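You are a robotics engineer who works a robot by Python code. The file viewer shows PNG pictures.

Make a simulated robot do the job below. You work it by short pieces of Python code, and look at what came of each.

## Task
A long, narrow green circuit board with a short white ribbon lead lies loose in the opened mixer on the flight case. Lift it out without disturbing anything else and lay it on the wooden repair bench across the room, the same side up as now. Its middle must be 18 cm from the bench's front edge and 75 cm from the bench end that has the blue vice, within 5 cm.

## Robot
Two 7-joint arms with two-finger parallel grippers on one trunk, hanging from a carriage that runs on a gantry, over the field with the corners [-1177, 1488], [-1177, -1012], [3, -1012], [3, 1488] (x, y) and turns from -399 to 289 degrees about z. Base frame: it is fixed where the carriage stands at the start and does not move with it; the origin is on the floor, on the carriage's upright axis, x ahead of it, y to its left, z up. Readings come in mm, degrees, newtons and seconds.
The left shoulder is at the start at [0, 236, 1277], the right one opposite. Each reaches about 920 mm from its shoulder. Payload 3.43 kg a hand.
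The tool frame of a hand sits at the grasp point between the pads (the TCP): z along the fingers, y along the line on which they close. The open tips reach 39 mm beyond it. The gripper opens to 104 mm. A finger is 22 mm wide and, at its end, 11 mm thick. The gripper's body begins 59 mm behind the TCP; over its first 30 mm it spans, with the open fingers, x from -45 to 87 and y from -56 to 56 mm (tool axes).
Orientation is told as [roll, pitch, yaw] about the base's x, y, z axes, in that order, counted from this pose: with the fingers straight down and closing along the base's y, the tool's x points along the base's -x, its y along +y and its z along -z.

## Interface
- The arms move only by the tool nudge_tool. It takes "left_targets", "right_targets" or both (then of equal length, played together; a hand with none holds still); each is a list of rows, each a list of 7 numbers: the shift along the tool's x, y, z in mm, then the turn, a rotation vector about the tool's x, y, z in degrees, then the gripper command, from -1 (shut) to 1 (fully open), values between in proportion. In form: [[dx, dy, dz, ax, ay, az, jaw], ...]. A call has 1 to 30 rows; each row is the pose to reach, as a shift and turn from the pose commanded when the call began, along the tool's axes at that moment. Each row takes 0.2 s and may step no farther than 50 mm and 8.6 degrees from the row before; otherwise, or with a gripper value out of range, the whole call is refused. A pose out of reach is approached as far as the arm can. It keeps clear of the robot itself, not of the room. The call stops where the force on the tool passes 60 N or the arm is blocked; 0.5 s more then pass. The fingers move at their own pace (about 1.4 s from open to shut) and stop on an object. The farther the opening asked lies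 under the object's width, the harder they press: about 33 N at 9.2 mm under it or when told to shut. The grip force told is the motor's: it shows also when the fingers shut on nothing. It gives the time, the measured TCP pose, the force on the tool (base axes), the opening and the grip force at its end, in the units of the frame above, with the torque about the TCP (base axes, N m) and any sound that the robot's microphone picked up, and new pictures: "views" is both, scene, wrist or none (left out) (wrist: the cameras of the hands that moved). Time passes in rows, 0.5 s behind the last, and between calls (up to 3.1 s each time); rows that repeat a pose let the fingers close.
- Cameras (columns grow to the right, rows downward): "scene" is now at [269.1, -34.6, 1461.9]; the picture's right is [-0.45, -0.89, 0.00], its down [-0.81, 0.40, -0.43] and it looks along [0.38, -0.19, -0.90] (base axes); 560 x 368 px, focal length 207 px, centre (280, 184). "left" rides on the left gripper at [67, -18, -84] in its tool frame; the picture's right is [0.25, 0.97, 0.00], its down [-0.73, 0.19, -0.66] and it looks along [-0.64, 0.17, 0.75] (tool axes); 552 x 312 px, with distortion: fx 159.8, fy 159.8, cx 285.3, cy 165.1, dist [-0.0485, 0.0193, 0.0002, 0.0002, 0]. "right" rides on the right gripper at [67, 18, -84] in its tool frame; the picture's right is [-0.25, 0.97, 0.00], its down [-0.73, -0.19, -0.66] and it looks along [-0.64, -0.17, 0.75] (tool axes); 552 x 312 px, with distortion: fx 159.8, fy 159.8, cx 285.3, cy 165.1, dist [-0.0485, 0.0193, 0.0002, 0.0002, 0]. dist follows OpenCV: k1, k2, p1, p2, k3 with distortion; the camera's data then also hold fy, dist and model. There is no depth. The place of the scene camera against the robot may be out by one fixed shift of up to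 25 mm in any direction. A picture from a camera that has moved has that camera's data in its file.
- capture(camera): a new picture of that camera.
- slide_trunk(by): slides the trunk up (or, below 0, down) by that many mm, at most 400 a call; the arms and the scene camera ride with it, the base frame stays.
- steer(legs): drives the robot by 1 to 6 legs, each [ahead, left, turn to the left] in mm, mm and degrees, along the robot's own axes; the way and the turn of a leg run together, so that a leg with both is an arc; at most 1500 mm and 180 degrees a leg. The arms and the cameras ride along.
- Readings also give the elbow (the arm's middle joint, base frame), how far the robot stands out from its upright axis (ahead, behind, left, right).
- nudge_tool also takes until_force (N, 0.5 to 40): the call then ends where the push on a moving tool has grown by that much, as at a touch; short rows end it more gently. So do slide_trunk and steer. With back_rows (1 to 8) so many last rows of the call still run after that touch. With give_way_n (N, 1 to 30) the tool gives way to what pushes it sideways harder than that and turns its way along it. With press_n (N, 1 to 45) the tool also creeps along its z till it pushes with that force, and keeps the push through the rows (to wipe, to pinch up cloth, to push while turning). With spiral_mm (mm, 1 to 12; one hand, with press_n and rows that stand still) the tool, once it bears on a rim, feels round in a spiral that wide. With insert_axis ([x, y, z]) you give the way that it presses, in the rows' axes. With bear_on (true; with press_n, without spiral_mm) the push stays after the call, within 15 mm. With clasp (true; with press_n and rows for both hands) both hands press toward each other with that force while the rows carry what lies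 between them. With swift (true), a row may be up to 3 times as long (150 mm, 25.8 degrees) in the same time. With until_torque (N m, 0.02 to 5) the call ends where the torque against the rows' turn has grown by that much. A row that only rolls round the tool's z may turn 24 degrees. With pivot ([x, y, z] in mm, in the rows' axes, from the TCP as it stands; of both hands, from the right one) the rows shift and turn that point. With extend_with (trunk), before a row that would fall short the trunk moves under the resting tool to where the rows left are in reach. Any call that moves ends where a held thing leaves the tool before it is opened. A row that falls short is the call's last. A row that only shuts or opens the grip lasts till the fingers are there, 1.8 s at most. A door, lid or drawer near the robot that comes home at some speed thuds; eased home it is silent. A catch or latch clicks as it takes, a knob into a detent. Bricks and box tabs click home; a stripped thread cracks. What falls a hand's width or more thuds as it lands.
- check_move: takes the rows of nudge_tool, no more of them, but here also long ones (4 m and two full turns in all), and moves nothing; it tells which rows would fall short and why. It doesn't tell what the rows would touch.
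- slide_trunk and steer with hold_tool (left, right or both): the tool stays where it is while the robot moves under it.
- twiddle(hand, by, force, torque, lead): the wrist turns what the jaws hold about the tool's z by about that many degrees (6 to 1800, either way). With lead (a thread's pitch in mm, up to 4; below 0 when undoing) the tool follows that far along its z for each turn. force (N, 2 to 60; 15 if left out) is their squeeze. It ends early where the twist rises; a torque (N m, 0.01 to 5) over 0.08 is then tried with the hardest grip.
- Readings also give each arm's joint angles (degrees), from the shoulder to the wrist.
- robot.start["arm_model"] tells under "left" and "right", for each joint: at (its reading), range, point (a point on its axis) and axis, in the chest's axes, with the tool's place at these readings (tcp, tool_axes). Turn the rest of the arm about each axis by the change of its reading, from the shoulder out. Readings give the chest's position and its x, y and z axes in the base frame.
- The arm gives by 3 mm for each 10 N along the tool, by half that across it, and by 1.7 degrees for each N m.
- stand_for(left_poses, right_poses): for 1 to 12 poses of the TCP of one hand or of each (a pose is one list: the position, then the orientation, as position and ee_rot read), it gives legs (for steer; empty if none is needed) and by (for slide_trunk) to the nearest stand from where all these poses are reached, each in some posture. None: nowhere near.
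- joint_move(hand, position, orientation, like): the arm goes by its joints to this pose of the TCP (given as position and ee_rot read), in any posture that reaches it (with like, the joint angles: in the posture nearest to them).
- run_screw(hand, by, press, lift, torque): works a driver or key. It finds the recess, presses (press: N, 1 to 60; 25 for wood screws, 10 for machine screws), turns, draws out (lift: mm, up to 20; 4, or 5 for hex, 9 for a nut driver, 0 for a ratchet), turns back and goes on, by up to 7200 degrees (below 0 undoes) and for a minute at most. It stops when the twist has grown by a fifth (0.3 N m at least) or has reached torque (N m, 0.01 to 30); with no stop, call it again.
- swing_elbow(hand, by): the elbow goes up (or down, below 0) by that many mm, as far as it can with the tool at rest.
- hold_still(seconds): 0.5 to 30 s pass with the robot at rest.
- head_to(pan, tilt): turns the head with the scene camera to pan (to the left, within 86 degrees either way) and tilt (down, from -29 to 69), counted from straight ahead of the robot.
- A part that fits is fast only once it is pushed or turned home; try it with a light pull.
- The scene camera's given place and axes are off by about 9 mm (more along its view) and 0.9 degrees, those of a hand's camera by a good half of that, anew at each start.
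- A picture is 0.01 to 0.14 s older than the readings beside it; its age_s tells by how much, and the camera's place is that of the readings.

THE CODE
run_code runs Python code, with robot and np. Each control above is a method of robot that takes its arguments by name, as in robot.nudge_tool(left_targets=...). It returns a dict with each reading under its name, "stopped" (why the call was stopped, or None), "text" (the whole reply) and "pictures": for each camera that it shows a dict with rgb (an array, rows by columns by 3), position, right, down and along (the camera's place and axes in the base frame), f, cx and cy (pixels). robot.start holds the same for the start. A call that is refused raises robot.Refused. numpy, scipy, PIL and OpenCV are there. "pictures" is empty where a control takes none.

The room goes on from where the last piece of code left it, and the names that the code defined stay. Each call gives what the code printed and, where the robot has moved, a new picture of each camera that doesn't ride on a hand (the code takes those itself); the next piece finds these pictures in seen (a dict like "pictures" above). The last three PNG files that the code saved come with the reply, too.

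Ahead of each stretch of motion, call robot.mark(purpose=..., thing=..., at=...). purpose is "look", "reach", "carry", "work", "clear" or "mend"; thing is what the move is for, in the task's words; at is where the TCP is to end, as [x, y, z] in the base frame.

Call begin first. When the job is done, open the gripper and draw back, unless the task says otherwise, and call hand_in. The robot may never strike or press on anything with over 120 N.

Request:
begin()

```text
The code runs in /workdir/runs/start0.
time: 0.0
left_position: [516.1, 221.8, 912.0]
left_ee_rot: [0.0, -0.1, 0.1]
left_wrist_force: [-0.6, 0.3, 0.1]
left_ft_torque: [0.06, 0.0, 0.0]
left_opening: 104.2
left_grasp_force: 0.0
left_joint angles: [-1.6, 14.8, 17.3, 82.8, 115.2, 153.5, 116.8]
left_elbow: [159.8, 232.8, 1001.9]
right_position: [365.4, -168.7, 909.4]
right_ee_rot: [0.0, 0.0, 0.0]
right_wrist_force: [-0.7, -1.1, 0.1]
right_ft_torque: [0.03, -0.01, 0.0]
right_opening: 104.1
right_grasp_force: 0.0
right_joint angles: [-10.3, -20.8, 36.2, 102.7, 105.8, 163.9, 116.1]
right_elbow: [21.7, -231.2, 979.1]
trunk travel left (down, up): [-290.0, 350.0]
robot x, y, heading: [-0.5, 2.5, -0.1]
stands out: [578.0, 132.0, 309.0, 318.0]
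chest position: [0.3, -0.8, 1276.6]
chest axes: [[1.0, 0.0, 0.0], [0.0, 1.0, 0.0], [0.0, 0.0, 1.0]]
head pan, tilt: [-26.6, 64.7]
at 0 s; pictures: scene
```

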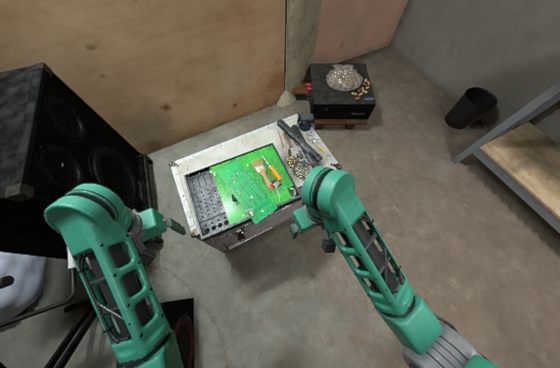

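```python
from PIL import Image
import json
print(robot.start.keys())
print(robot.start['text'])
print(robot.start['arm_model'])
def save(p,name,s=2,box=None):
    im=Image.fromarray(p['rgb'])
    if box: im=im.crop(box)
    im=im.resize((im.width*s,im.height*s),Image.BICUBIC); im.save(name)
P={}
for c in ['scene','left','right']:
    r=robot.capture(camera=c); P[c]=r['pictures'][c]
    print({k:v for k,v in P[c].items() if k!='rgb'})
S0=P['scene'];L0=P['left'];R0=P['right']
save(S0,'s.png',6,(160,100,350,260)); save(L0,'l.png'); save(R0,'r.png')
```

```text
dict_keys(['stopped', 'text', 'time', 'left_position', 'left_ee_rot', 'left_wrist_force', 'left_ft_torque', 'left_opening', 'left_grasp_force', 'left_joint angles', 'left_elbow', 'right_position', 'right_ee_rot', 'right_wrist_force', 'right_ft_torque', 'right_opening', 'right_grasp_force', 'right_joint angles', 'right_elbow', 'trunk travel left (down, up)', 'robot x, y, heading', 'stands out', 'chest position', 'chest axes', 'head pan, tilt', 'pictures', 'arm_model'])
time: 0.0
left_position: [516.1, 221.8, 912.0]
left_ee_rot: [0.0, -0.1, 0.1]
left_wrist_force: [-0.6, 0.3, 0.1]
left_ft_torque: [0.06, 0.0, 0.0]
left_opening: 104.2
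left_grasp_force: 0.0
left_joint angles: [-1.6, 14.8, 17.3, 82.8, 115.2, 153.5, 116.8]
left_elbow: [159.8, 232.8, 1001.9]
right_position: [365.4, -168.7, 909.4]
right_ee_rot: [0.0, 0.0, 0.0]
right_wrist_force: [-0.7, -1.1, 0.1]
right_ft_torque: [0.03, -0.01, 0.0]
right_opening: 104.1
right_grasp_force: 0.0
right_joint angles: [-10.3, -20.8, 36.2, 102.7, 105.8, 163.9, 116.1]
right_elbow: [21.7, -231.2, 979.1]
trunk travel left (down, up): [-290.0, 350.0]
robot x, y, heading: [-0.5, 2.5, -0.1]
stands out: [578.0, 132.0, 309.0, 318.0]
chest position: [0.3, -0.8, 1276.6]
chest axes: [[1.0, 0.0, 0.0], [0.0, 1.0, 0.0], [0.0, 0.0, 1.0]]
head pan, tilt: [-26.6, 64.7]
{'left': {'at': [-1.55, 14.8, 17.29, 82.78, 115.25, 153.45, 116.8], 'range': [[-107.0, 107.0], [-66.0, 124.0], [-26.0, 95.0], [2.0, 147.0], [-164.0, 164.0], [-164.0, 164.0], [-172.0, 172.0]], 'point': [[0.0, 235.9, 102.8], [0.0, 235.9, 0.0], [41.3, 234.8, -156.3], [158.9, 231.6, -273.4], [284.0, 228.2, -256.7], [516.3, 221.9, -149.0], [516.3, 221.9, -219.0]], 'axis': [[0.0, 0.0, 1.0], [-0.0271, -0.9996, 0.0], [-0.0271, -0.9996, 0.0], [-0.0271, -0.9996, 0.0], [-0.9069, 0.0246, -0.4206], [-0.7729, 0.3905, 0.5002], [0.0, -0.0001, 1.0]], 'slides': [False, False, False, False, False, False, False], 'tcp': [516.3, 221.9, -363.5], 'tool_axes': [[-1.0, 0.0, 0.0], [0.0, 1.0, 0.0001], [0.0, 0.0001, -1.0]]}, 'right': {'at': [-10.28, -20.82, 36.2, 102.67, 105.82, 163.87, 116.1], 'range': [[-107.0, 107.0], [-66.0, 124.0], [-26.0, 95.0], [2.0, 147.0], [-164.0, 164.0], [-164.0, 164.0], [-172.0, 172.0]], 'point': [[0.0, -235.9, 102.8], [0.0, -235.9, 0.0], [-56.6, -246.2, -151.1], [21.2, -232.1, -297.1], [143.2, -209.9, -273.5], [365.6, -169.6, -153.1], [365.6, -169.6, -223.1]], 'axis': [[0.0, 0.0, -1.0], [0.1785, -0.9839, 0.0], [0.1785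, -0.9839, 0.0], [0.1785, -0.9839, 0.0], [0.8684, 0.1575, 0.4702], [0.7776, 0.381, -0.5002], [0.0, 0.0, -1.0]], 'slides': [False, False, False, False, False, False, False], 'tcp': [365.6, -169.6, -367.6], 'tool_axes': [[-1.0, 0.0, 0.0], [0.0, 1.0, 0.0], [0.0, 0.0, -1.0]]}}
{'position': array([ 269.1,  -34.6, 1461.9]), 'right': array([-0.4475, -0.8943,  0.    ]), 'down': array([-0.8084,  0.4045, -0.4276]), 'along': array([ 0.3824, -0.1913, -0.904 ]), 'f': 207.2, 'cx': 280.0, 'cy': 184.0, 'age_s': 0.042}
{'position': array([448. , 203.8, 996.7]), 'right': array([-2.518e-01,  9.678e-01,  1.000e-04]), 'down': array([0.7288, 0.1896, 0.6579]), 'along': array([ 0.6367,  0.1658, -0.753 ]), 'f': 159.8, 'cx': 285.3, 'cy': 165.1, 'fy': 159.8, 'dist': array([-0.0485,  0.0193,  0.0002,  0.0002,  0.    ]), 'model': 'radial', 'age_s': 0.04}
{'position': array([ 299.6, -152.6,  994.5]), 'right': array([ 2.523e-01,  9.676e-01, -6.000e-04]), 'down': array([ 0.7295, -0.1899,  0.6571]), 'along': array([ 0.6357, -0.1663, -0.7538]), 'f': 159.8, 'cx': 285.3, 'cy': 165.1, 'fy': 159.8, 'dist': array([-0.0485,  0.0193,  0.0002,  0.0002,  0.    ]), 'model': 'radial', 'age_s': 0.033}
at 0 s; pictures: s.png, l.png, r.png
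```

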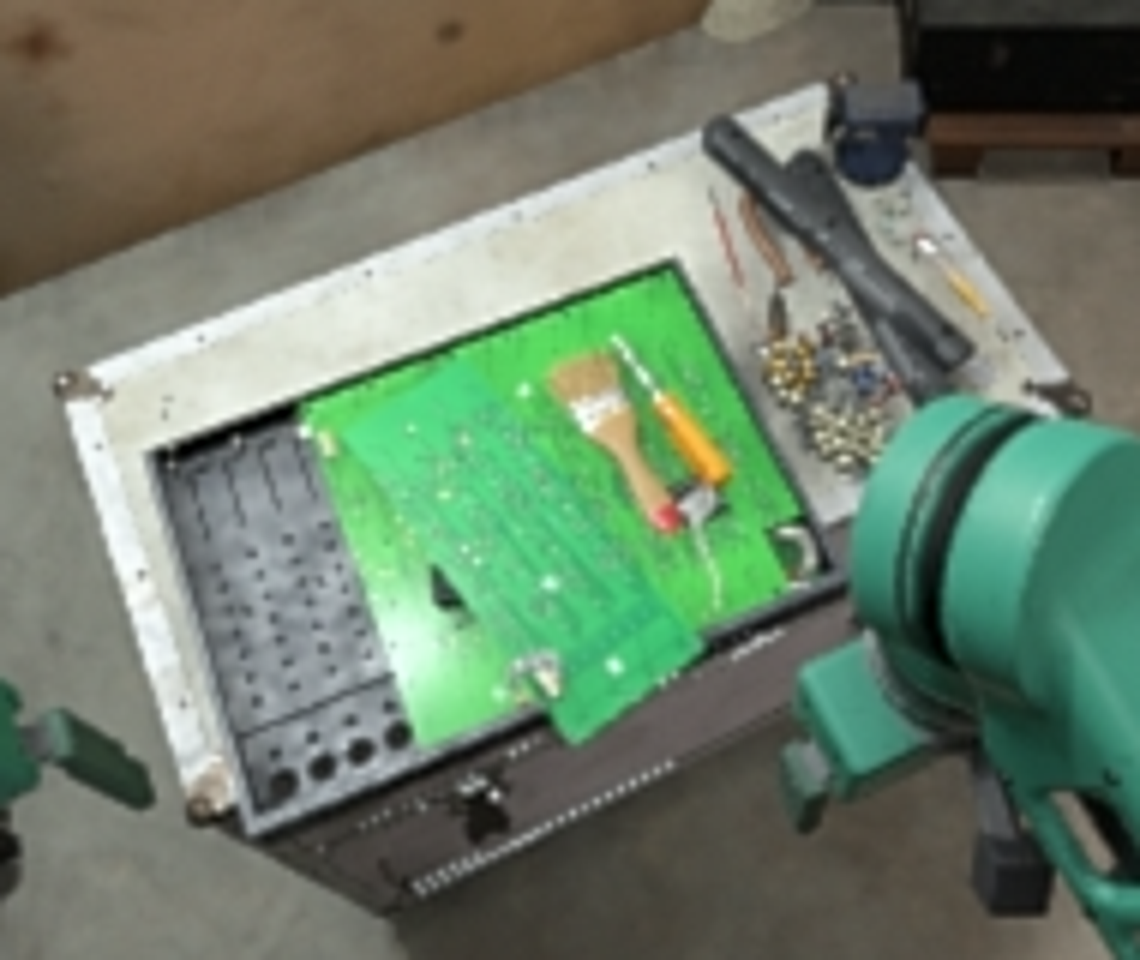

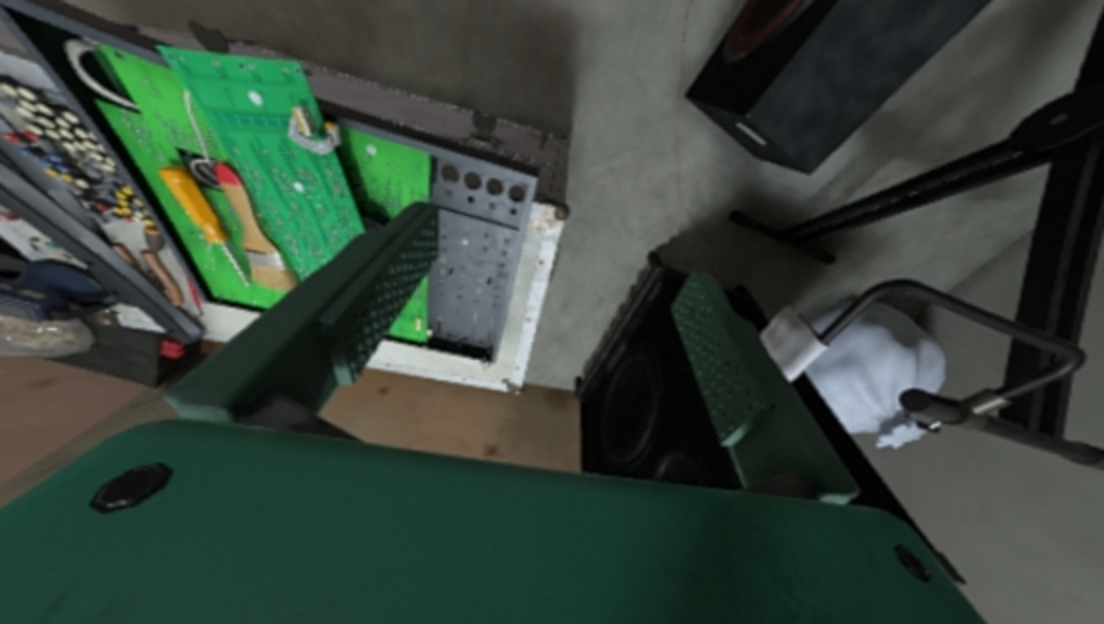

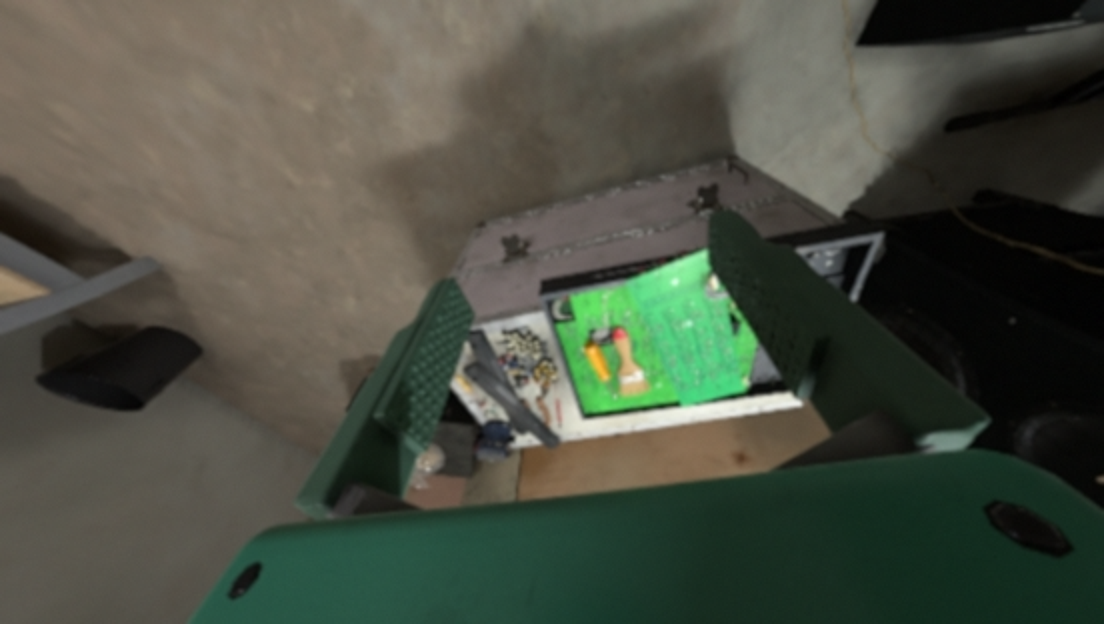

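```python
import cv2
from PIL import ImageDraw
def savez(p,name,box,s,grid=10,pts=None):
    im=Image.fromarray(p['rgb']).crop(box)
    im=im.resize((im.width*s,im.height*s),Image.BICUBIC)
    d=ImageDraw.Draw(im)
    for u in range((box[0]//grid+1)*grid,box[2],grid):
        x=(u-box[0]+.5)*s; d.line([x,0,x,8],fill='yellow'); d.text((x+2,8),str(u),fill='yellow')
    for v in range((box[1]//grid+1)*grid,box[3],grid):
        y=(v-box[1]+.5)*s; d.line([0,y,8,y],fill='yellow'); d.text((10,y-4),str(v),fill='yellow')
    if pts is not None:
        for u,v in pts:
            x=(u-box[0]+.5)*s;y=(v-box[1]+.5)*s
            d.ellipse([x-2,y-2,x+2,y+2],outline='red')
    im.save(name)
def KD(p):
    K=np.array([[p['f'],0,p['cx']],[0,p.get('fy',p['f']),p['cy']],[0,0,1.]])
    return K,np.array(p.get('dist',np.zeros(5)),float)
def ray(p,u,v):
    K,D=KD(p)
    x,y=cv2.undistortPointsIter(np.array([[[u,v]]],float),K,D,None,None,(3,100,1e-9))[0,0]
    d=p['right']*x+p['down']*y+p['along']
    return np.array(p['position'],float),d/np.linalg.norm(d)
def proj(p,X):
    X=np.atleast_2d(np.array(X,float))-p['position']
    c=np.stack([X@p['right'],X@p['down'],X@p['along']],1)
    K,D=KD(p)
    return cv2.projectPoints(c,np.zeros(3),np.zeros(3),K,D)[0][:,0]
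def tri(*obs):
    A=np.zeros((3,3));b=np.zeros(3)
    for p,u,v in obs:
        o,d=ray(p,u,v);M=np.eye(3)-np.outer(d,d);A+=M;b+=M@o
    X=np.linalg.solve(A,b)
    return X.round(1),[ (proj(p,X)[0]-[u,v]).round(1).tolist() for p,u,v in obs]
def onz(p,u,v,z):
    o,d=ray(p,u,v);return o+d*(z-o[2])/d[2]
savez(S0,'s.png',(200,135,310,235),10)
savez(L0,'l.png',(60,10,200,160),7)
savez(R0,'r.png',(290,110,400,215),10)
```

```text
at 0 s; pictures: s.png, l.png, r.png
```

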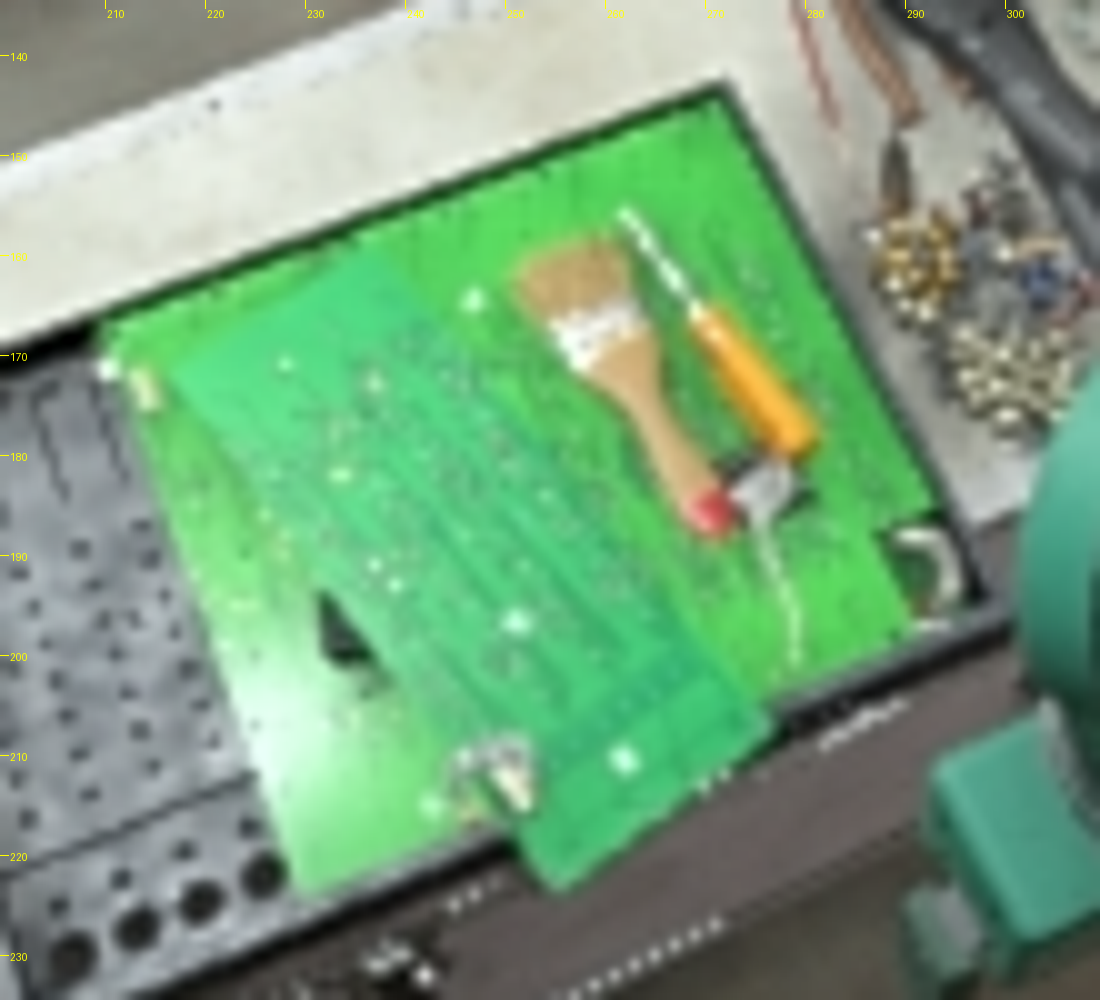

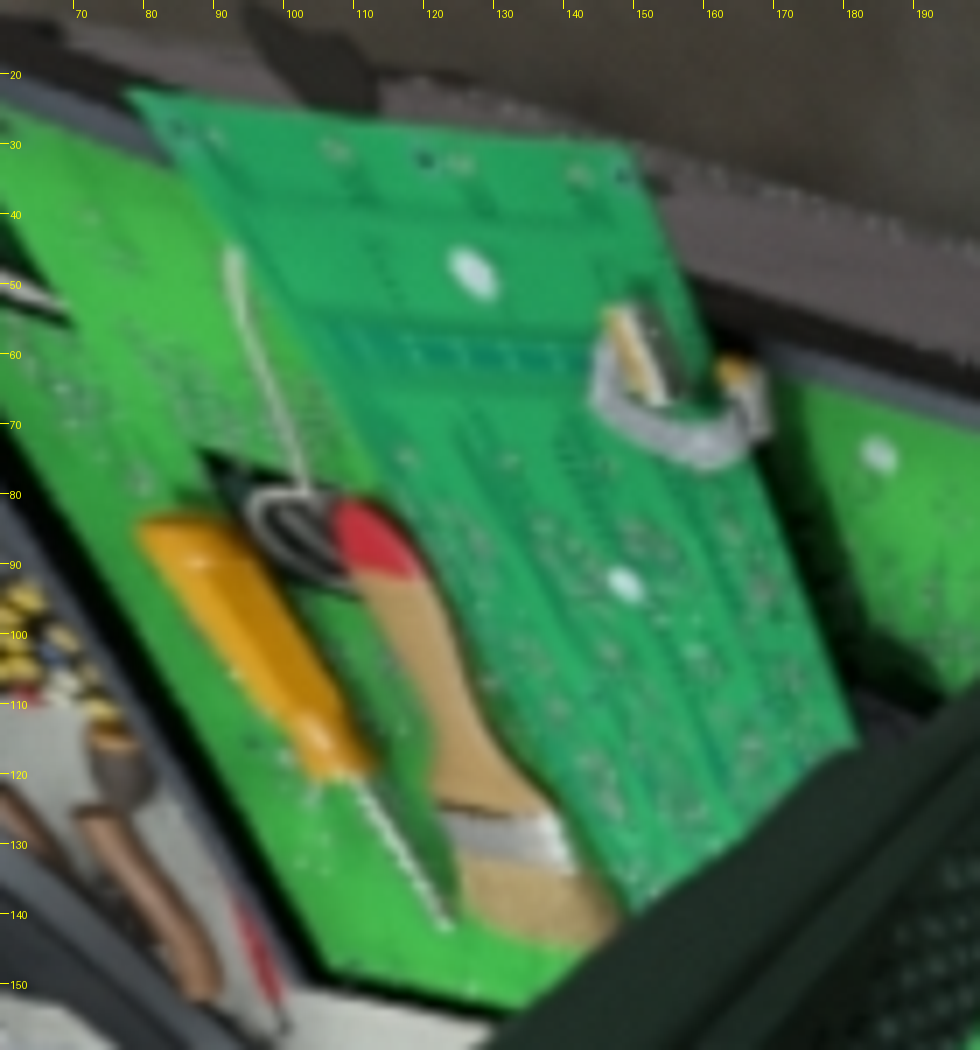

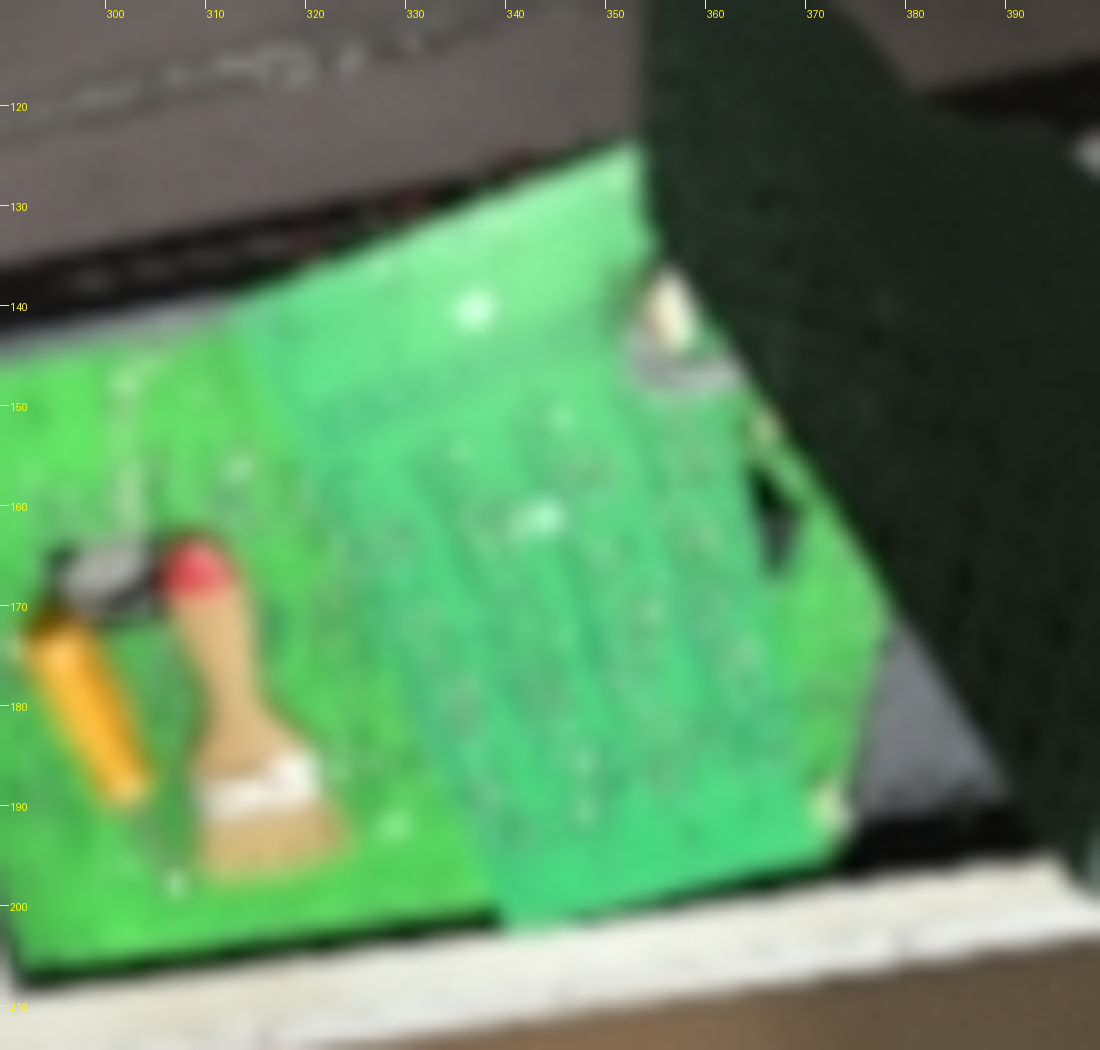

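```python
pts={
'dot1':[(S0,261.8,210.3),(L0,127,48.5),(R0,337,140.5)],
'dot2':[(S0,251,196.5),(L0,148.8,93),(R0,344,161.2)],
'nearL':[(S0,255.3,224),(L0,149.5,30)],
'nearR':[(S0,277.5,207.3),(L0,77,22),(R0,312,139.8)],
'farR':[(S0,235.5,158.5),(R0,340,203)],
'farL':[(S0,215,171),(R0,371,195.5)],
'red':[(S0,270.3,185.3),(L0,113,87),(R0,309,166.5)],
'sdtip':[(S0,262,155.5),(L0,123.5,142),(R0,307,198)],
'mixFR':[(S0,272,142.5),(L0,104.5,151),(R0,290.5,208.5)],
'maindot':[(S0,242.3,214.8),(L0,185,74.5)],
'maindot2':[(S0,246.7,164.3),(R0,329,192)],
'conn':[(S0,250.5,213),(L0,150.5,60),(R0,356.5,141)],
'mainNL':[(S0,229.5,224.5),(L0,215,77)],
'mixNL':[(S0,201.5,239.5),(L0,268.5,87),(R0,442,117)],
'mixNR':[(S0,300,196),(L0,2,1),(R0,270,147)],
}
for k,o in pts.items():
    print(k,tri(*o))
    if len(o)==3: print('    LR',tri(*o[1:]))
```

```text
dot1 (array([548.9, -81.5, 633.8]), [[-1.8, -0.2], [-3.0, -0.7], [-1.6, -1.5]])
    LR (array([550.5, -77.3, 635.4]), [[-0.6, 1.2], [0.2, -1.0]])
dot2 (array([625.3, -65.2, 635.5]), [[-1.8, -0.1], [-2.4, -0.5], [-1.4, -1.2]])
    LR (array([626.9, -61.2, 636.8]), [[-0.6, 0.9], [0.1, -0.8]])
nearL (array([510.9, -40.5, 613.6]), [[-0.1, -0.3], [0.0, -0.8]])
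nearR (array([ 532.7, -145.9,  630.7]), [[-1.9, -0.2], [-3.8, -1.5], [-1.9, -1.3]])
    LR (array([ 534.2, -141. ,  633. ]), [[-0.6, 1.0], [0.1, -0.8]])
farR (array([822.7, -81.5, 646.4]), [[-0.0, 0.0], [-0.0, 0.0]])
farL (array([799.2,  24.3, 651.3]), [[0.0, -0.0], [0.0, -0.0]])
red (array([ 650.4, -168.4,  601.1]), [[-1.4, -0.0], [-2.3, 0.3], [-1.2, -1.3]])
    LR (array([ 650.7, -164.2,  603.2]), [[-0.9, 1.2], [0.1, -1.0]])
sdtip (array([ 812.1, -201.5,  605. ]), [[-1.1, -0.1], [-1.3, -0.2], [-0.8, -0.6]])
    LR (array([ 812.7, -198.4,  606.2]), [[-0.4, 0.4], [0.0, -0.4]])
mixFR (array([ 868.2, -280.5,  600.2]), [[-1.5, -0.8], [-2.4, -0.7], [-0.5, -1.2]])
    LR (array([ 874.3, -279.4,  599.2]), [[-0.7, 0.7], [0.0, -0.7]])
maindot (array([584.8,  -5.8, 577.2]), [[-0.1, -0.3], [0.0, -0.7]])
maindot2 (array([ 787.2, -115.8,  617.6]), [[-0.5, 0.5], [-0.7, 0.4]])
conn (array([553.7, -35.2, 647.5]), [[-1.6, -0.1], [-2.6, -0.4], [-1.4, -1.4]])
    LR (array([555. , -31.5, 648.7]), [[-0.6, 1.2], [0.2, -1.0]])
mainNL (array([574.3,  61. , 567.9]), [[-0.2, -0.7], [0.2, -1.4]])
mixNL (array([553.8, 185.9, 617.5]), [[-2.5, -0.5], [-3.0, -1.2], [-0.6, -2.3]])
    LR (array([558.2, 191.6, 616.1]), [[-0.9, 1.3], [0.8, -1.4]])
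mixNR (array([ 549.9, -269.1,  593.2]), [[-1.4, -1.0], [-5.2, -3.5], [-1.1, -1.5]])
    LR (array([ 553.1, -266.5,  594.5]), [[-0.7, 0.8], [0.1, -0.5]])
at 0 s; pictures: none, as the robot has not moved
```

```python
robot.mark(purpose='look',thing='wooden repair bench',at=robot.start['right_position'])
r=robot.head_to(pan=86,tilt=30); S1=r['pictures']['scene']; save(S1,'s1.png')
print({k:v for k,v in S1.items() if k!='rgb'})
```

```text
{'position': array([ 208.9,  122.8, 1524.5]), 'right': array([ 0.9974, -0.0722,  0.    ]), 'down': array([-0.0361, -0.4992, -0.8657]), 'along': array([ 0.0625,  0.8635, -0.5005]), 'f': 207.2, 'cx': 280.0, 'cy': 184.0, 'age_s': 0.026}
at 2 s; pictures: scene, s1.png
```

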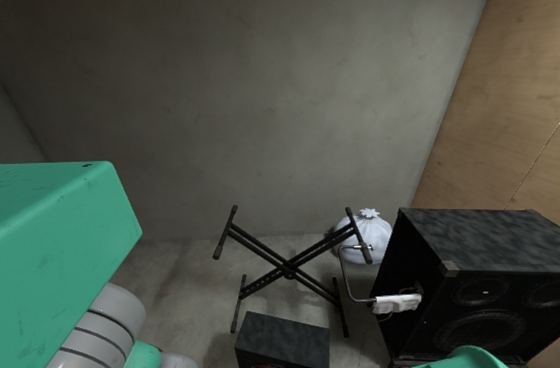

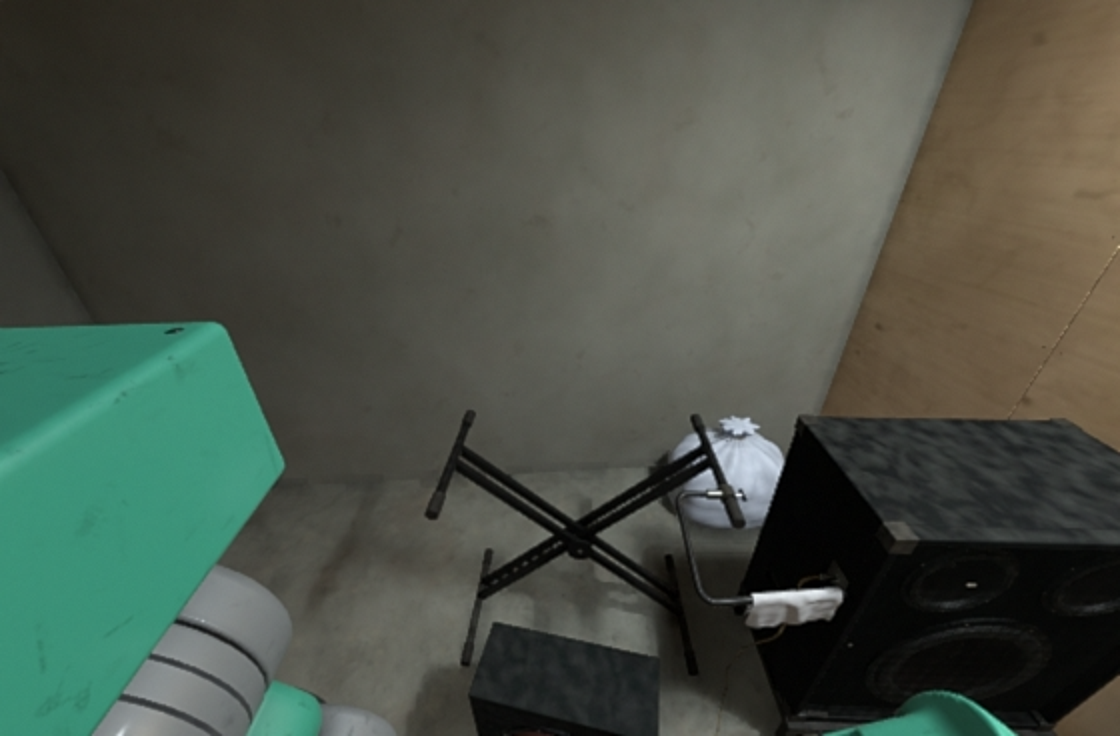

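```python
r=robot.head_to(pan=-86,tilt=35); S2=r['pictures']['scene']; save(S2,'s1.png')
print({k:v for k,v in S2.items() if k!='rgb'})
```

```text
{'position': array([ 208.4, -118.8, 1514.1]), 'right': array([-0.9975, -0.0705,  0.    ]), 'down': array([-0.0404,  0.5709, -0.82  ]), 'along': array([ 0.0578, -0.818 , -0.5723]), 'f': 207.2, 'cx': 280.0, 'cy': 184.0, 'age_s': 0.036}
at 5 s; pictures: scene, s1.png
```

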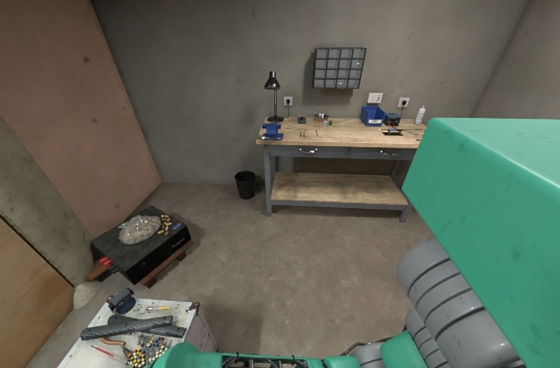

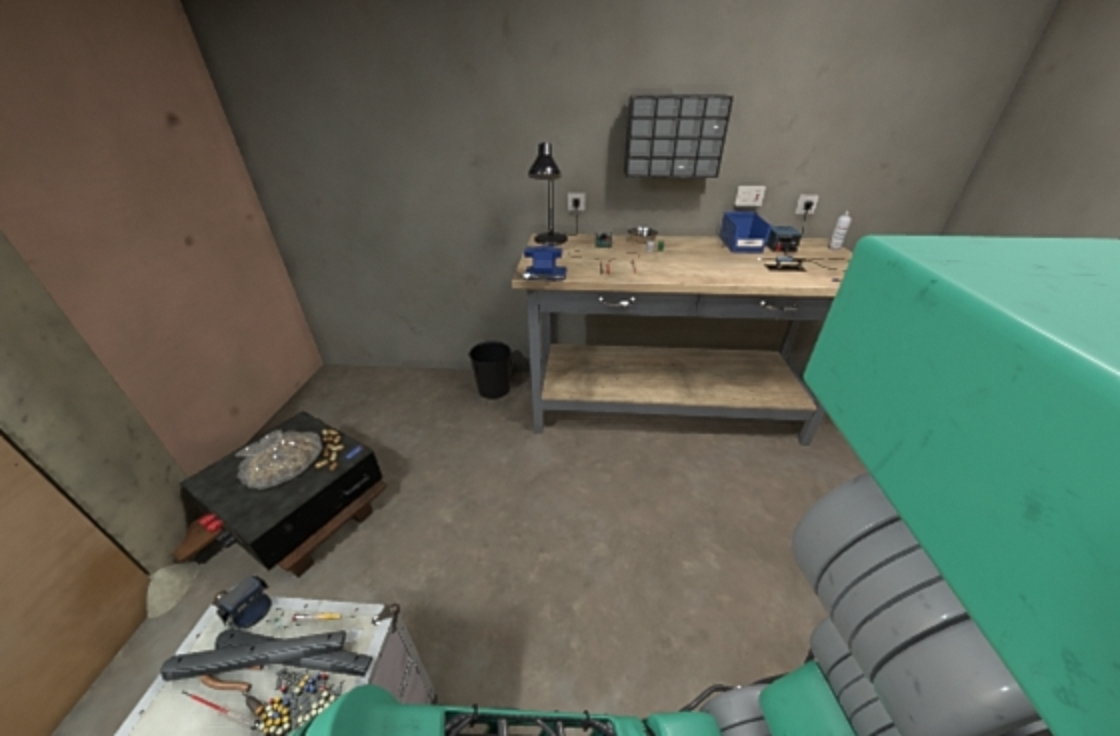

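```python
savez(S2,'s.png',(245,60,435,230),6)
savez(S0,'s0.png',(430,60,560,240),6)
for uv in [(269,216),(402.5,222),(162,182),(230,184)]:
    print(uv,onz(S2,*uv,0).round())
print(onz(S0,454,160,0))
```

```text
(269, 216) [  435. -1692.     0.]
(402.5, 222) [ -922. -1701.     0.]
(162, 182) [ 1889. -2220.     0.]
(230, 184) [  998. -2238.     0.]
[  440.60016929 -1726.93381398     0.        ]
at 5 s; pictures: s.png, s0.png
```

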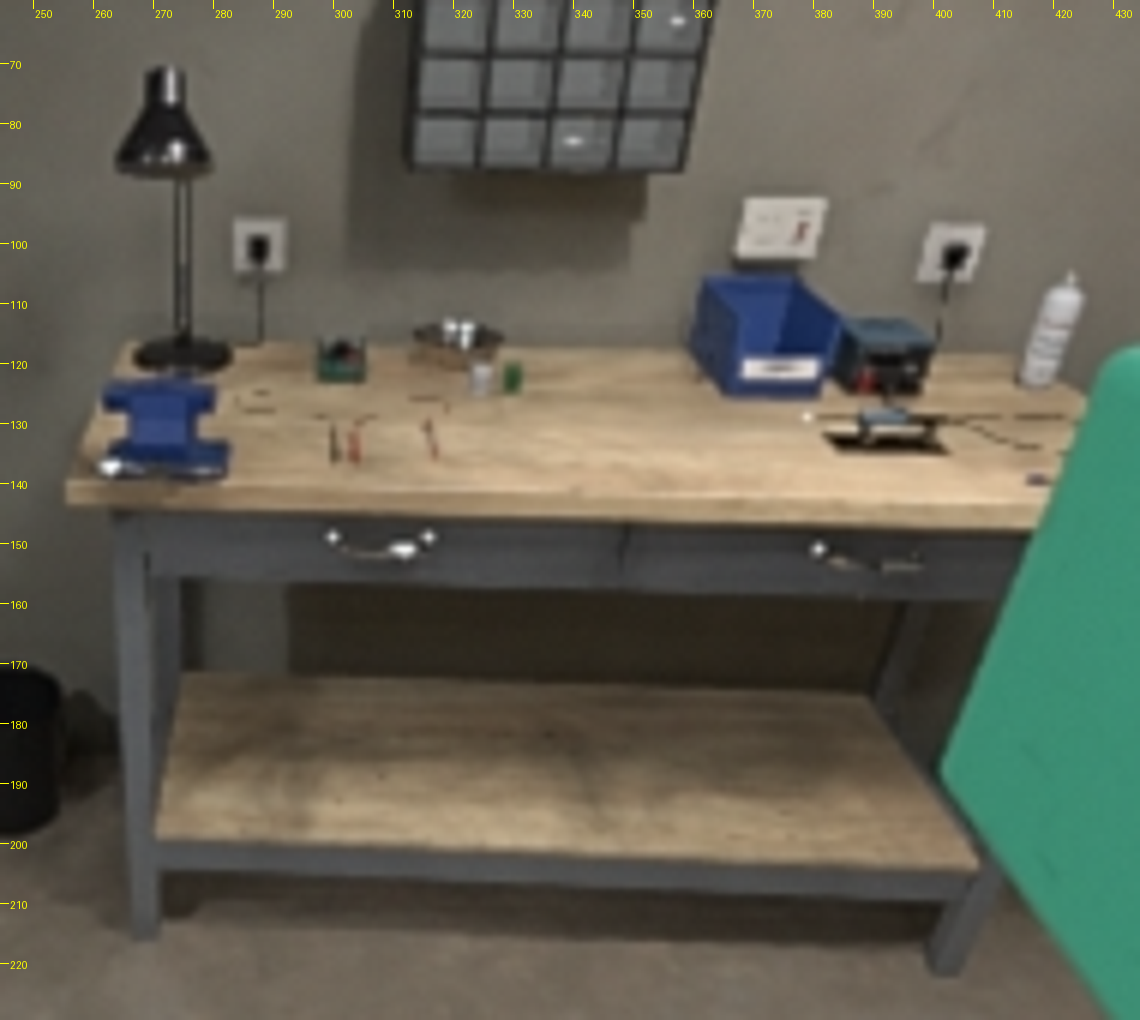

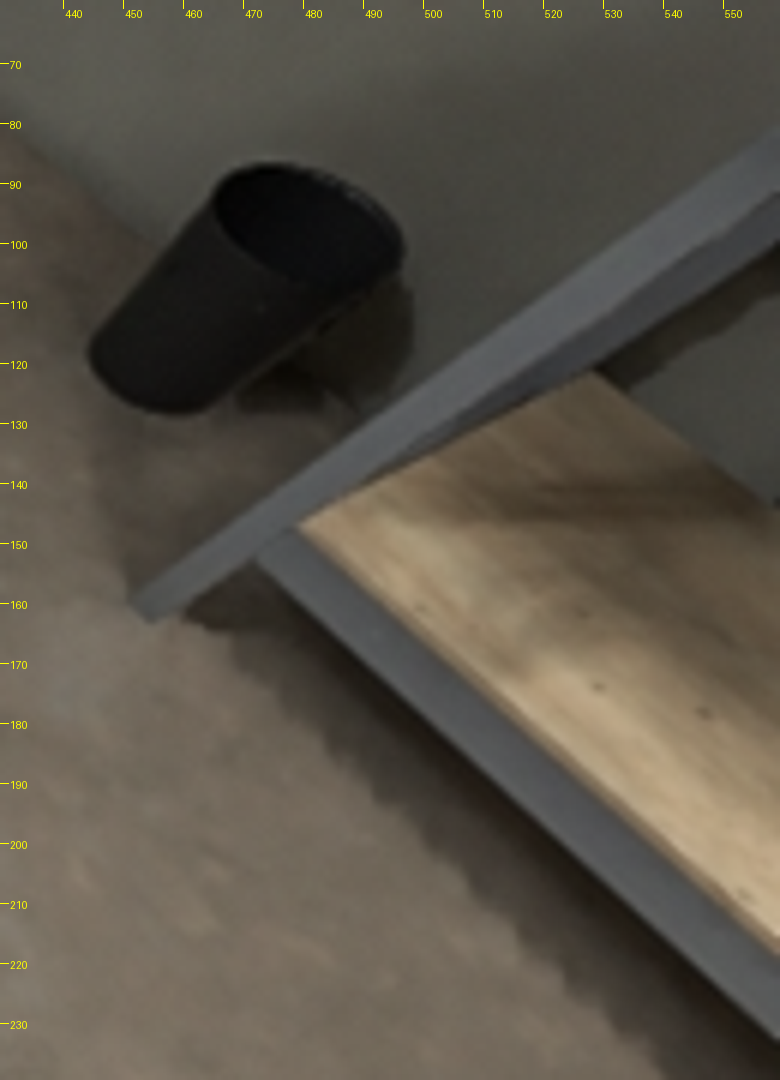

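```python
from scipy.spatial.transform import Rotation as Rot
from scipy.optimize import least_squares
R0m=np.diag([-1.,1,-1])
def rpy2R(e): return Rot.from_euler('xyz',e,degrees=True).as_matrix()@R0m
def R2rpy(R): return Rot.from_matrix(R@R0m.T).as_euler('xyz',degrees=True)
AM=robot.start['arm_model']
def fk(h,q,allp=False):
    m=AM[h];R=np.eye(3);t=np.zeros(3);ps=[]
    for i in range(7):
        a=np.array(m['axis'][i]);a=a/np.linalg.norm(a);p=np.array(m['point'][i])
        ps.append(R@p+t)
        Ri=Rot.from_rotvec(a*np.radians(q[i]-m['at'][i])).as_matrix()
        t=R@(p-Ri@p)+t;R=R@Ri
    out=(R@np.array(m['tcp'])+t,R@np.array(m['tool_axes']).T)
    return out+(np.array(ps),) if allp else out
def ik(h,p,R,q0,w=0.02):
    lo,hi=np.array(AM[h]['range']).T
    def f(q):
        a,b=fk(h,q);return np.r_[a-p,Rot.from_matrix(b@R.T).as_rotvec()*300,w*(q-q0)]
    s=least_squares(f,np.clip(q0,lo+.1,hi-.1),bounds=(lo,hi));return s.x,np.linalg.norm(s.fun[:6])
def level(yaw,pitch=0,yup=True,roll=0):
    y_,p_=np.radians([yaw,pitch])
    z=np.array([np.cos(y_)*np.cos(p_),np.sin(y_)*np.cos(p_),-np.sin(p_)])
    x=np.array([-np.sin(y_),np.cos(y_),0])*(1 if yup else -1)
    R=np.stack([x,np.cross(z,x),z],1)
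    return R@Rot.from_rotvec([0,0,np.radians(roll)]).as_matrix()
qr=np.array(robot.start['right_joint angles'])
rng=np.random.default_rng(0)
for dz in [-120,-180]:
  for yup in [True,False]:
    R=level(12,0,yup);p=np.array([420,-110,632])-[0,0,1277+dz]
    sols=[]
    for k in range(12):
        q0=qr.copy();q0[4:]=rng.uniform(-150,150,3)
        q,e=ik('right',p,R,q0,0.002)
        if e<1 and not any(np.abs(q[4:]-s[4:]).max()<25 for s in sols): sols.append(q)
    print(dz,yup,R2rpy(R).round(1));[print('   ',s.round()) for s in sols]
def avg(c,n=6):
    ps=[robot.capture(camera=c)['pictures'][c] for _ in range(n)]
    p=dict(ps[-1]);p['rgb']=np.mean([q['rgb'] for q in ps],0).round().astype(np.uint8);return p
def gam(p,g=0.55):
    q=dict(p);q['rgb']=(255*(p['rgb']/255.)**g).astype(np.uint8);return q
L0a=avg('left');R0a=avg('right')
savez(gam(R0a),'r.png',(255,100,375,170),10)
savez(gam(L0a),'l.png',(0,0,290,200),4,20)
```

```text
-120 True [ 90.  -0. -78.]
    [ -21.  -28.   12.   77. -153.  -35.  -97.]
    [-21. -37.  33.  62.   7.  39.  66.]
-120 False [-90.   0. 102.]
    [ -21.  -31.   17.   73.    9.   36. -115.]
    [ -21.  -26.    7.   80. -153.  -35.   83.]
-180 True [ 90.  -0. -78.]
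    [-21. -42.  29.  81.  16.  28.  62.]
-180 False [-90.   0. 102.]
    [ -21.  -33.   10.   92. -149.  -26.   73.]
    [ -21.  -47.   39.   74.   14.   30. -117.]
at 5 s; pictures: r.png, l.png
```

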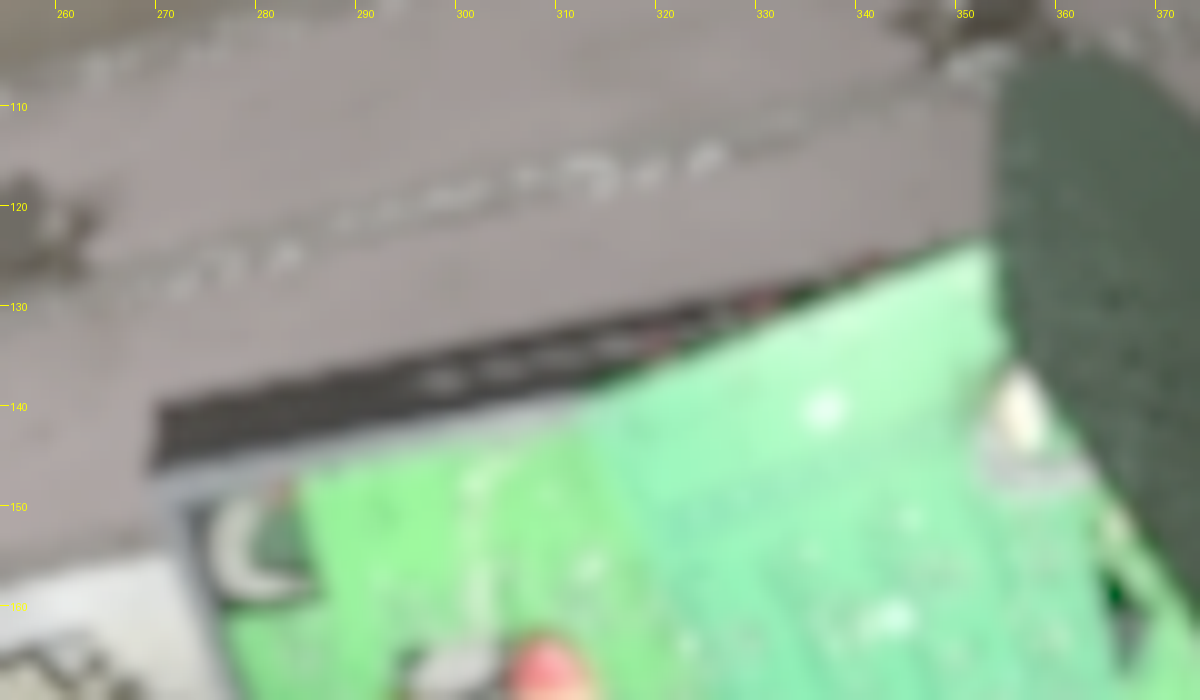

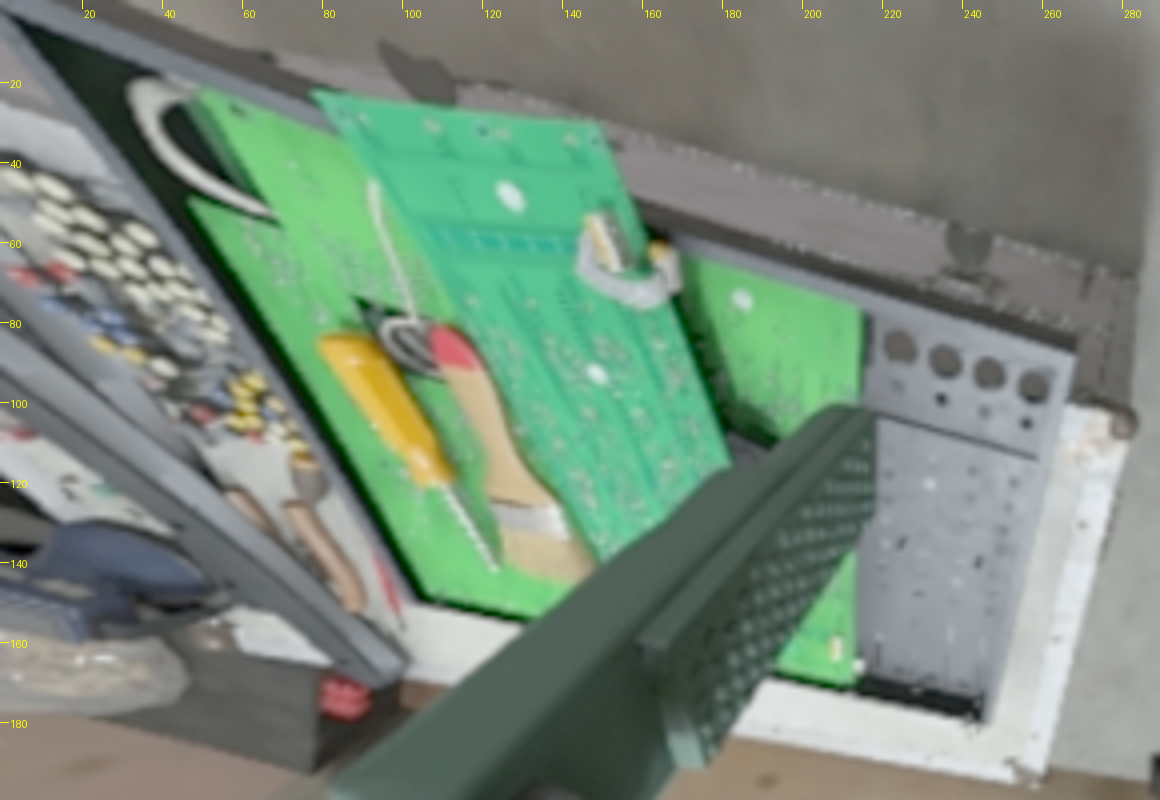

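```python
last=robot.hold_still if False else None
def pose(r,h='right'): return np.array(r[h+'_position'],float),rpy2R(r[h+'_ee_rot'])
def rows_from(p0,Ra,poses,jaws):
    out=[]
    for (p,R),j in zip(poses,jaws):
        out.append([*(Ra.T@(np.array(p)-p0)).tolist(),*np.degrees(Rot.from_matrix(Ra.T@R).as_rotvec()).tolist(),float(j)])
    return out
def steps(poses,p0,Ra):
    P_=[(p0,Ra)]+list(poses)
    return max(np.linalg.norm(a[0]-b[0]) for a,b in zip(P_,P_[1:])),max(np.degrees(Rot.from_matrix(a[1].T@b[1]).magnitude()) for a,b in zip(P_,P_[1:]))
ch=np.array([0,0,1277-140.])
Rg=level(12,0,True);ppre=np.array([412,-112,630.])
qg,e=ik('right',ppre-ch,Rg,np.array([-21,-37,33,62,7,39,66.]));print(qg.round(),e)
for s in np.linspace(0,1,11):
    p,R,ps=fk('right',qr+(qg-qr)*s,True)
    print(round(s,1),(p+ch).round(),R[:,2].round(2),R[:,0].round(2),(ps[5]+ch).round())
# straight line with slerp
p0,Ra=pose(r);p0=p0-[0,0,140]
rv=Rot.from_matrix(Ra.T@Rg).as_rotvec();print(np.degrees(np.linalg.norm(rv)))
q=qr.copy()
for s in np.linspace(0,1,11):
    q,e=ik('right',p0+(ppre-p0)*s-ch,Ra@Rot.from_rotvec(rv*s).as_matrix(),q);print(round(s,1),q.round(),round(e,1))
```

```text
[-21. -42.  35.  67.   9.  37.  65.] 0.0017238726766550935
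0.0 [ 366. -169.  770.] [ 0.  0. -1.] [-1.  0. -0.] [ 366. -169.  984.]
0.1 [ 369. -233.  745.] [ 0.01 -0.33 -0.94] [-0.99 -0.15  0.04] [ 366. -162.  947.]
0.2 [ 371. -290.  743.] [ 0.04 -0.63 -0.78] [-0.94 -0.3   0.19] [ 362. -155.  910.]
0.3 [ 378. -330.  758.] [ 0.11 -0.84 -0.53] [-0.83 -0.37  0.41] [ 355. -150.  872.]
0.4 [ 392. -348.  781.] [ 0.23 -0.94 -0.25] [-0.67 -0.33  0.66] [ 343. -146.  834.]
0.5 [ 411. -341.  802.] [ 0.38 -0.92  0.03] [-0.47 -0.17  0.86] [ 328. -143.  796.]
0.6 [ 432. -310.  811.] [ 0.57 -0.79  0.24] [-0.27  0.1   0.96] [ 310. -141.  760.]
0.7 [ 448. -262.  800.] [ 0.75 -0.56  0.35] [-0.11  0.42  0.9 ] [ 288. -142.  724.]
0.8 [ 454. -206.  765.] [ 0.89 -0.29  0.34] [-0.04  0.72  0.69] [ 262. -145.  691.]
0.9 [ 443. -152.  706.] [ 0.98 -0.01  0.22] [-0.07  0.93  0.37] [ 233. -150.  659.]
1.0 [ 412. -112.  630.] [0.98 0.21 0.  ] [-0.21  0.98  0.  ] [ 202. -157.  630.]
113.33111123268289
0.0 [-10. -21.  36. 103. 106. 164. 116.] 0.0
0.1 [ -8. -20.  25. 112. 131. 142. 141.] 0.0
0.2 [ -5. -22.  19. 118. 150. 123. 158.] 0.0
0.3 [ -3. -21.   6. 125. 164. 106. 171.] 0.0
0.4 [ -1. -10. -13. 135. 164. 107. 172.] 54.1
0.5 [  1.  -8. -13. 135. 164. 109. 172.] 112.3
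0.6 [  3.  -7. -13. 135. 164. 111. 172.] 170.5
0.7 [  5.  -6. -13. 135. 164. 113. 172.] 228.7
0.8 [  8.  -6. -13. 136. 164. 116. 172.] 286.8
0.9 [ 11.  -5. -13. 136. 164. 119. 172.] 344.7
1.0 [ 14.  -5. -13. 137. 164. 123. 172.] 402.1
at 5 s; pictures: none, as the robot has not moved
```

```python
def plan_pre(q0,chest,pg,Rg,N=24,k=0.45):
    qg,e=ik('right',pg-chest,Rg,np.array([-21,-37,33,62,7,39,66.]))
    pa=fk('right',q0)[0];pb=pg-chest
    out=[];qs=[]
    ss=np.linspace(0,1,101)
    for s in ss:
        w=np.full(7,s); w[4]=s**1.5; w[6]=s**1.5
        q=q0+(qg-q0)*w
        p,R=fk('right',q);l=pa+(pb-pa)*s;t=l+k*(p-l)
        sol=least_squares(lambda a:np.r_[fk('right',np.r_[a,q[4:]])[0]-t,0.05*(a-q[:4])],q[:4]).x
        q=np.r_[sol,q[4:]];p,R=fk('right',q);out.append((p+chest,R));qs.append(q)
    d=np.r_[0,np.cumsum([max(np.linalg.norm(a[0]-b[0])/50,np.degrees(Rot.from_matrix(a[1].T@b[1]).magnitude())/8.6) for a,b in zip(out,out[1:])])]
    u=np.interp(np.linspace(0,d[-1],N+1)[1:],d,ss)
    Q=np.stack([np.interp(u,ss,np.array(qs)[:,i]) for i in range(7)],1)
    return [(fk('right',q)[0]+chest,fk('right',q)[1]) for q in Q],Q,d[-1]
ps,Q,d=plan_pre(qr,ch,ppre,Rg,22)
print(d,steps(ps,p0,Ra))
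for (p,R),q in zip(ps,Q): print(p.round(),R[:,2].round(2),q.round())
```

```text
29.883625440746936 (np.float64(19.63723654235797), np.float64(11.68191489073934))
[ 368. -180.  755.] [ 0.02 -0.15 -0.99] [-14. -22.  37. 101. 104. 155. 115.]
[ 370. -190.  743.] [ 0.06 -0.29 -0.96] [-17. -23.  37.  99. 101. 148. 114.]
[ 372. -200.  735.] [ 0.11 -0.42 -0.9 ] [-20. -25.  37.  97.  98. 141. 112.]
[ 375. -209.  729.] [ 0.17 -0.53 -0.83] [-23. -26.  37.  96.  95. 134. 110.]
[ 378. -216.  725.] [ 0.24 -0.63 -0.74] [-25. -28.  36.  94.  91. 128. 108.]
[ 381. -222.  723.] [ 0.31 -0.7  -0.65] [-27. -29.  36.  92.  88. 122. 106.]
[ 385. -226.  722.] [ 0.38 -0.75 -0.54] [-29. -31.  36.  90.  84. 116. 104.]
[ 389. -229.  722.] [ 0.46 -0.78 -0.43] [-31. -32.  35.  89.  80. 111. 102.]
[ 393. -230.  722.] [ 0.54 -0.78 -0.32] [-32. -33.  35.  87.  75. 105. 100.]
[ 398. -228.  722.] [ 0.61 -0.76 -0.21] [-33. -34.  34.  85.  71. 100.  98.]
[ 403. -225.  723.] [ 0.68 -0.72 -0.11] [-33. -35.  34.  83.  67.  94.  95.]
[ 408. -220.  722.] [ 0.74 -0.67 -0.03] [-33. -36.  34.  80.  62.  89.  93.]
[ 413. -213.  720.] [ 0.8  -0.6   0.05] [-32. -37.  33.  78.  57.  84.  90.]
[ 417. -204.  718.] [ 0.85 -0.51  0.11] [-31. -37.  33.  76.  52.  78.  88.]
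[ 421. -193.  713.] [ 0.89 -0.42  0.15] [-30. -38.  33.  75.  47.  73.  85.]
[ 424. -181.  707.] [ 0.93 -0.32  0.18] [-29. -38.  33.  73.  42.  67.  82.]
[ 426. -169.  698.] [ 0.96 -0.22  0.19] [-28. -39.  33.  71.  37.  62.  80.]
[ 426. -156.  688.] [ 0.98 -0.13  0.18] [-26. -39.  33.  70.  31.  57.  77.]
[ 425. -143.  676.] [ 0.99 -0.03  0.15] [-25. -40.  34.  69.  26.  52.  74.]
[ 422. -132.  662.] [0.99 0.06 0.11] [-24. -40.  34.  68.  20.  47.  71.]
[ 418. -121.  646.] [0.99 0.14 0.06] [-22. -41.  35.  67.  15.  41.  68.]
[ 412. -112.  630.] [0.98 0.21 0.  ] [-21. -42.  35.  67.   9.  37.  65.]
at 5 s; pictures: none, as the robot has not moved
```

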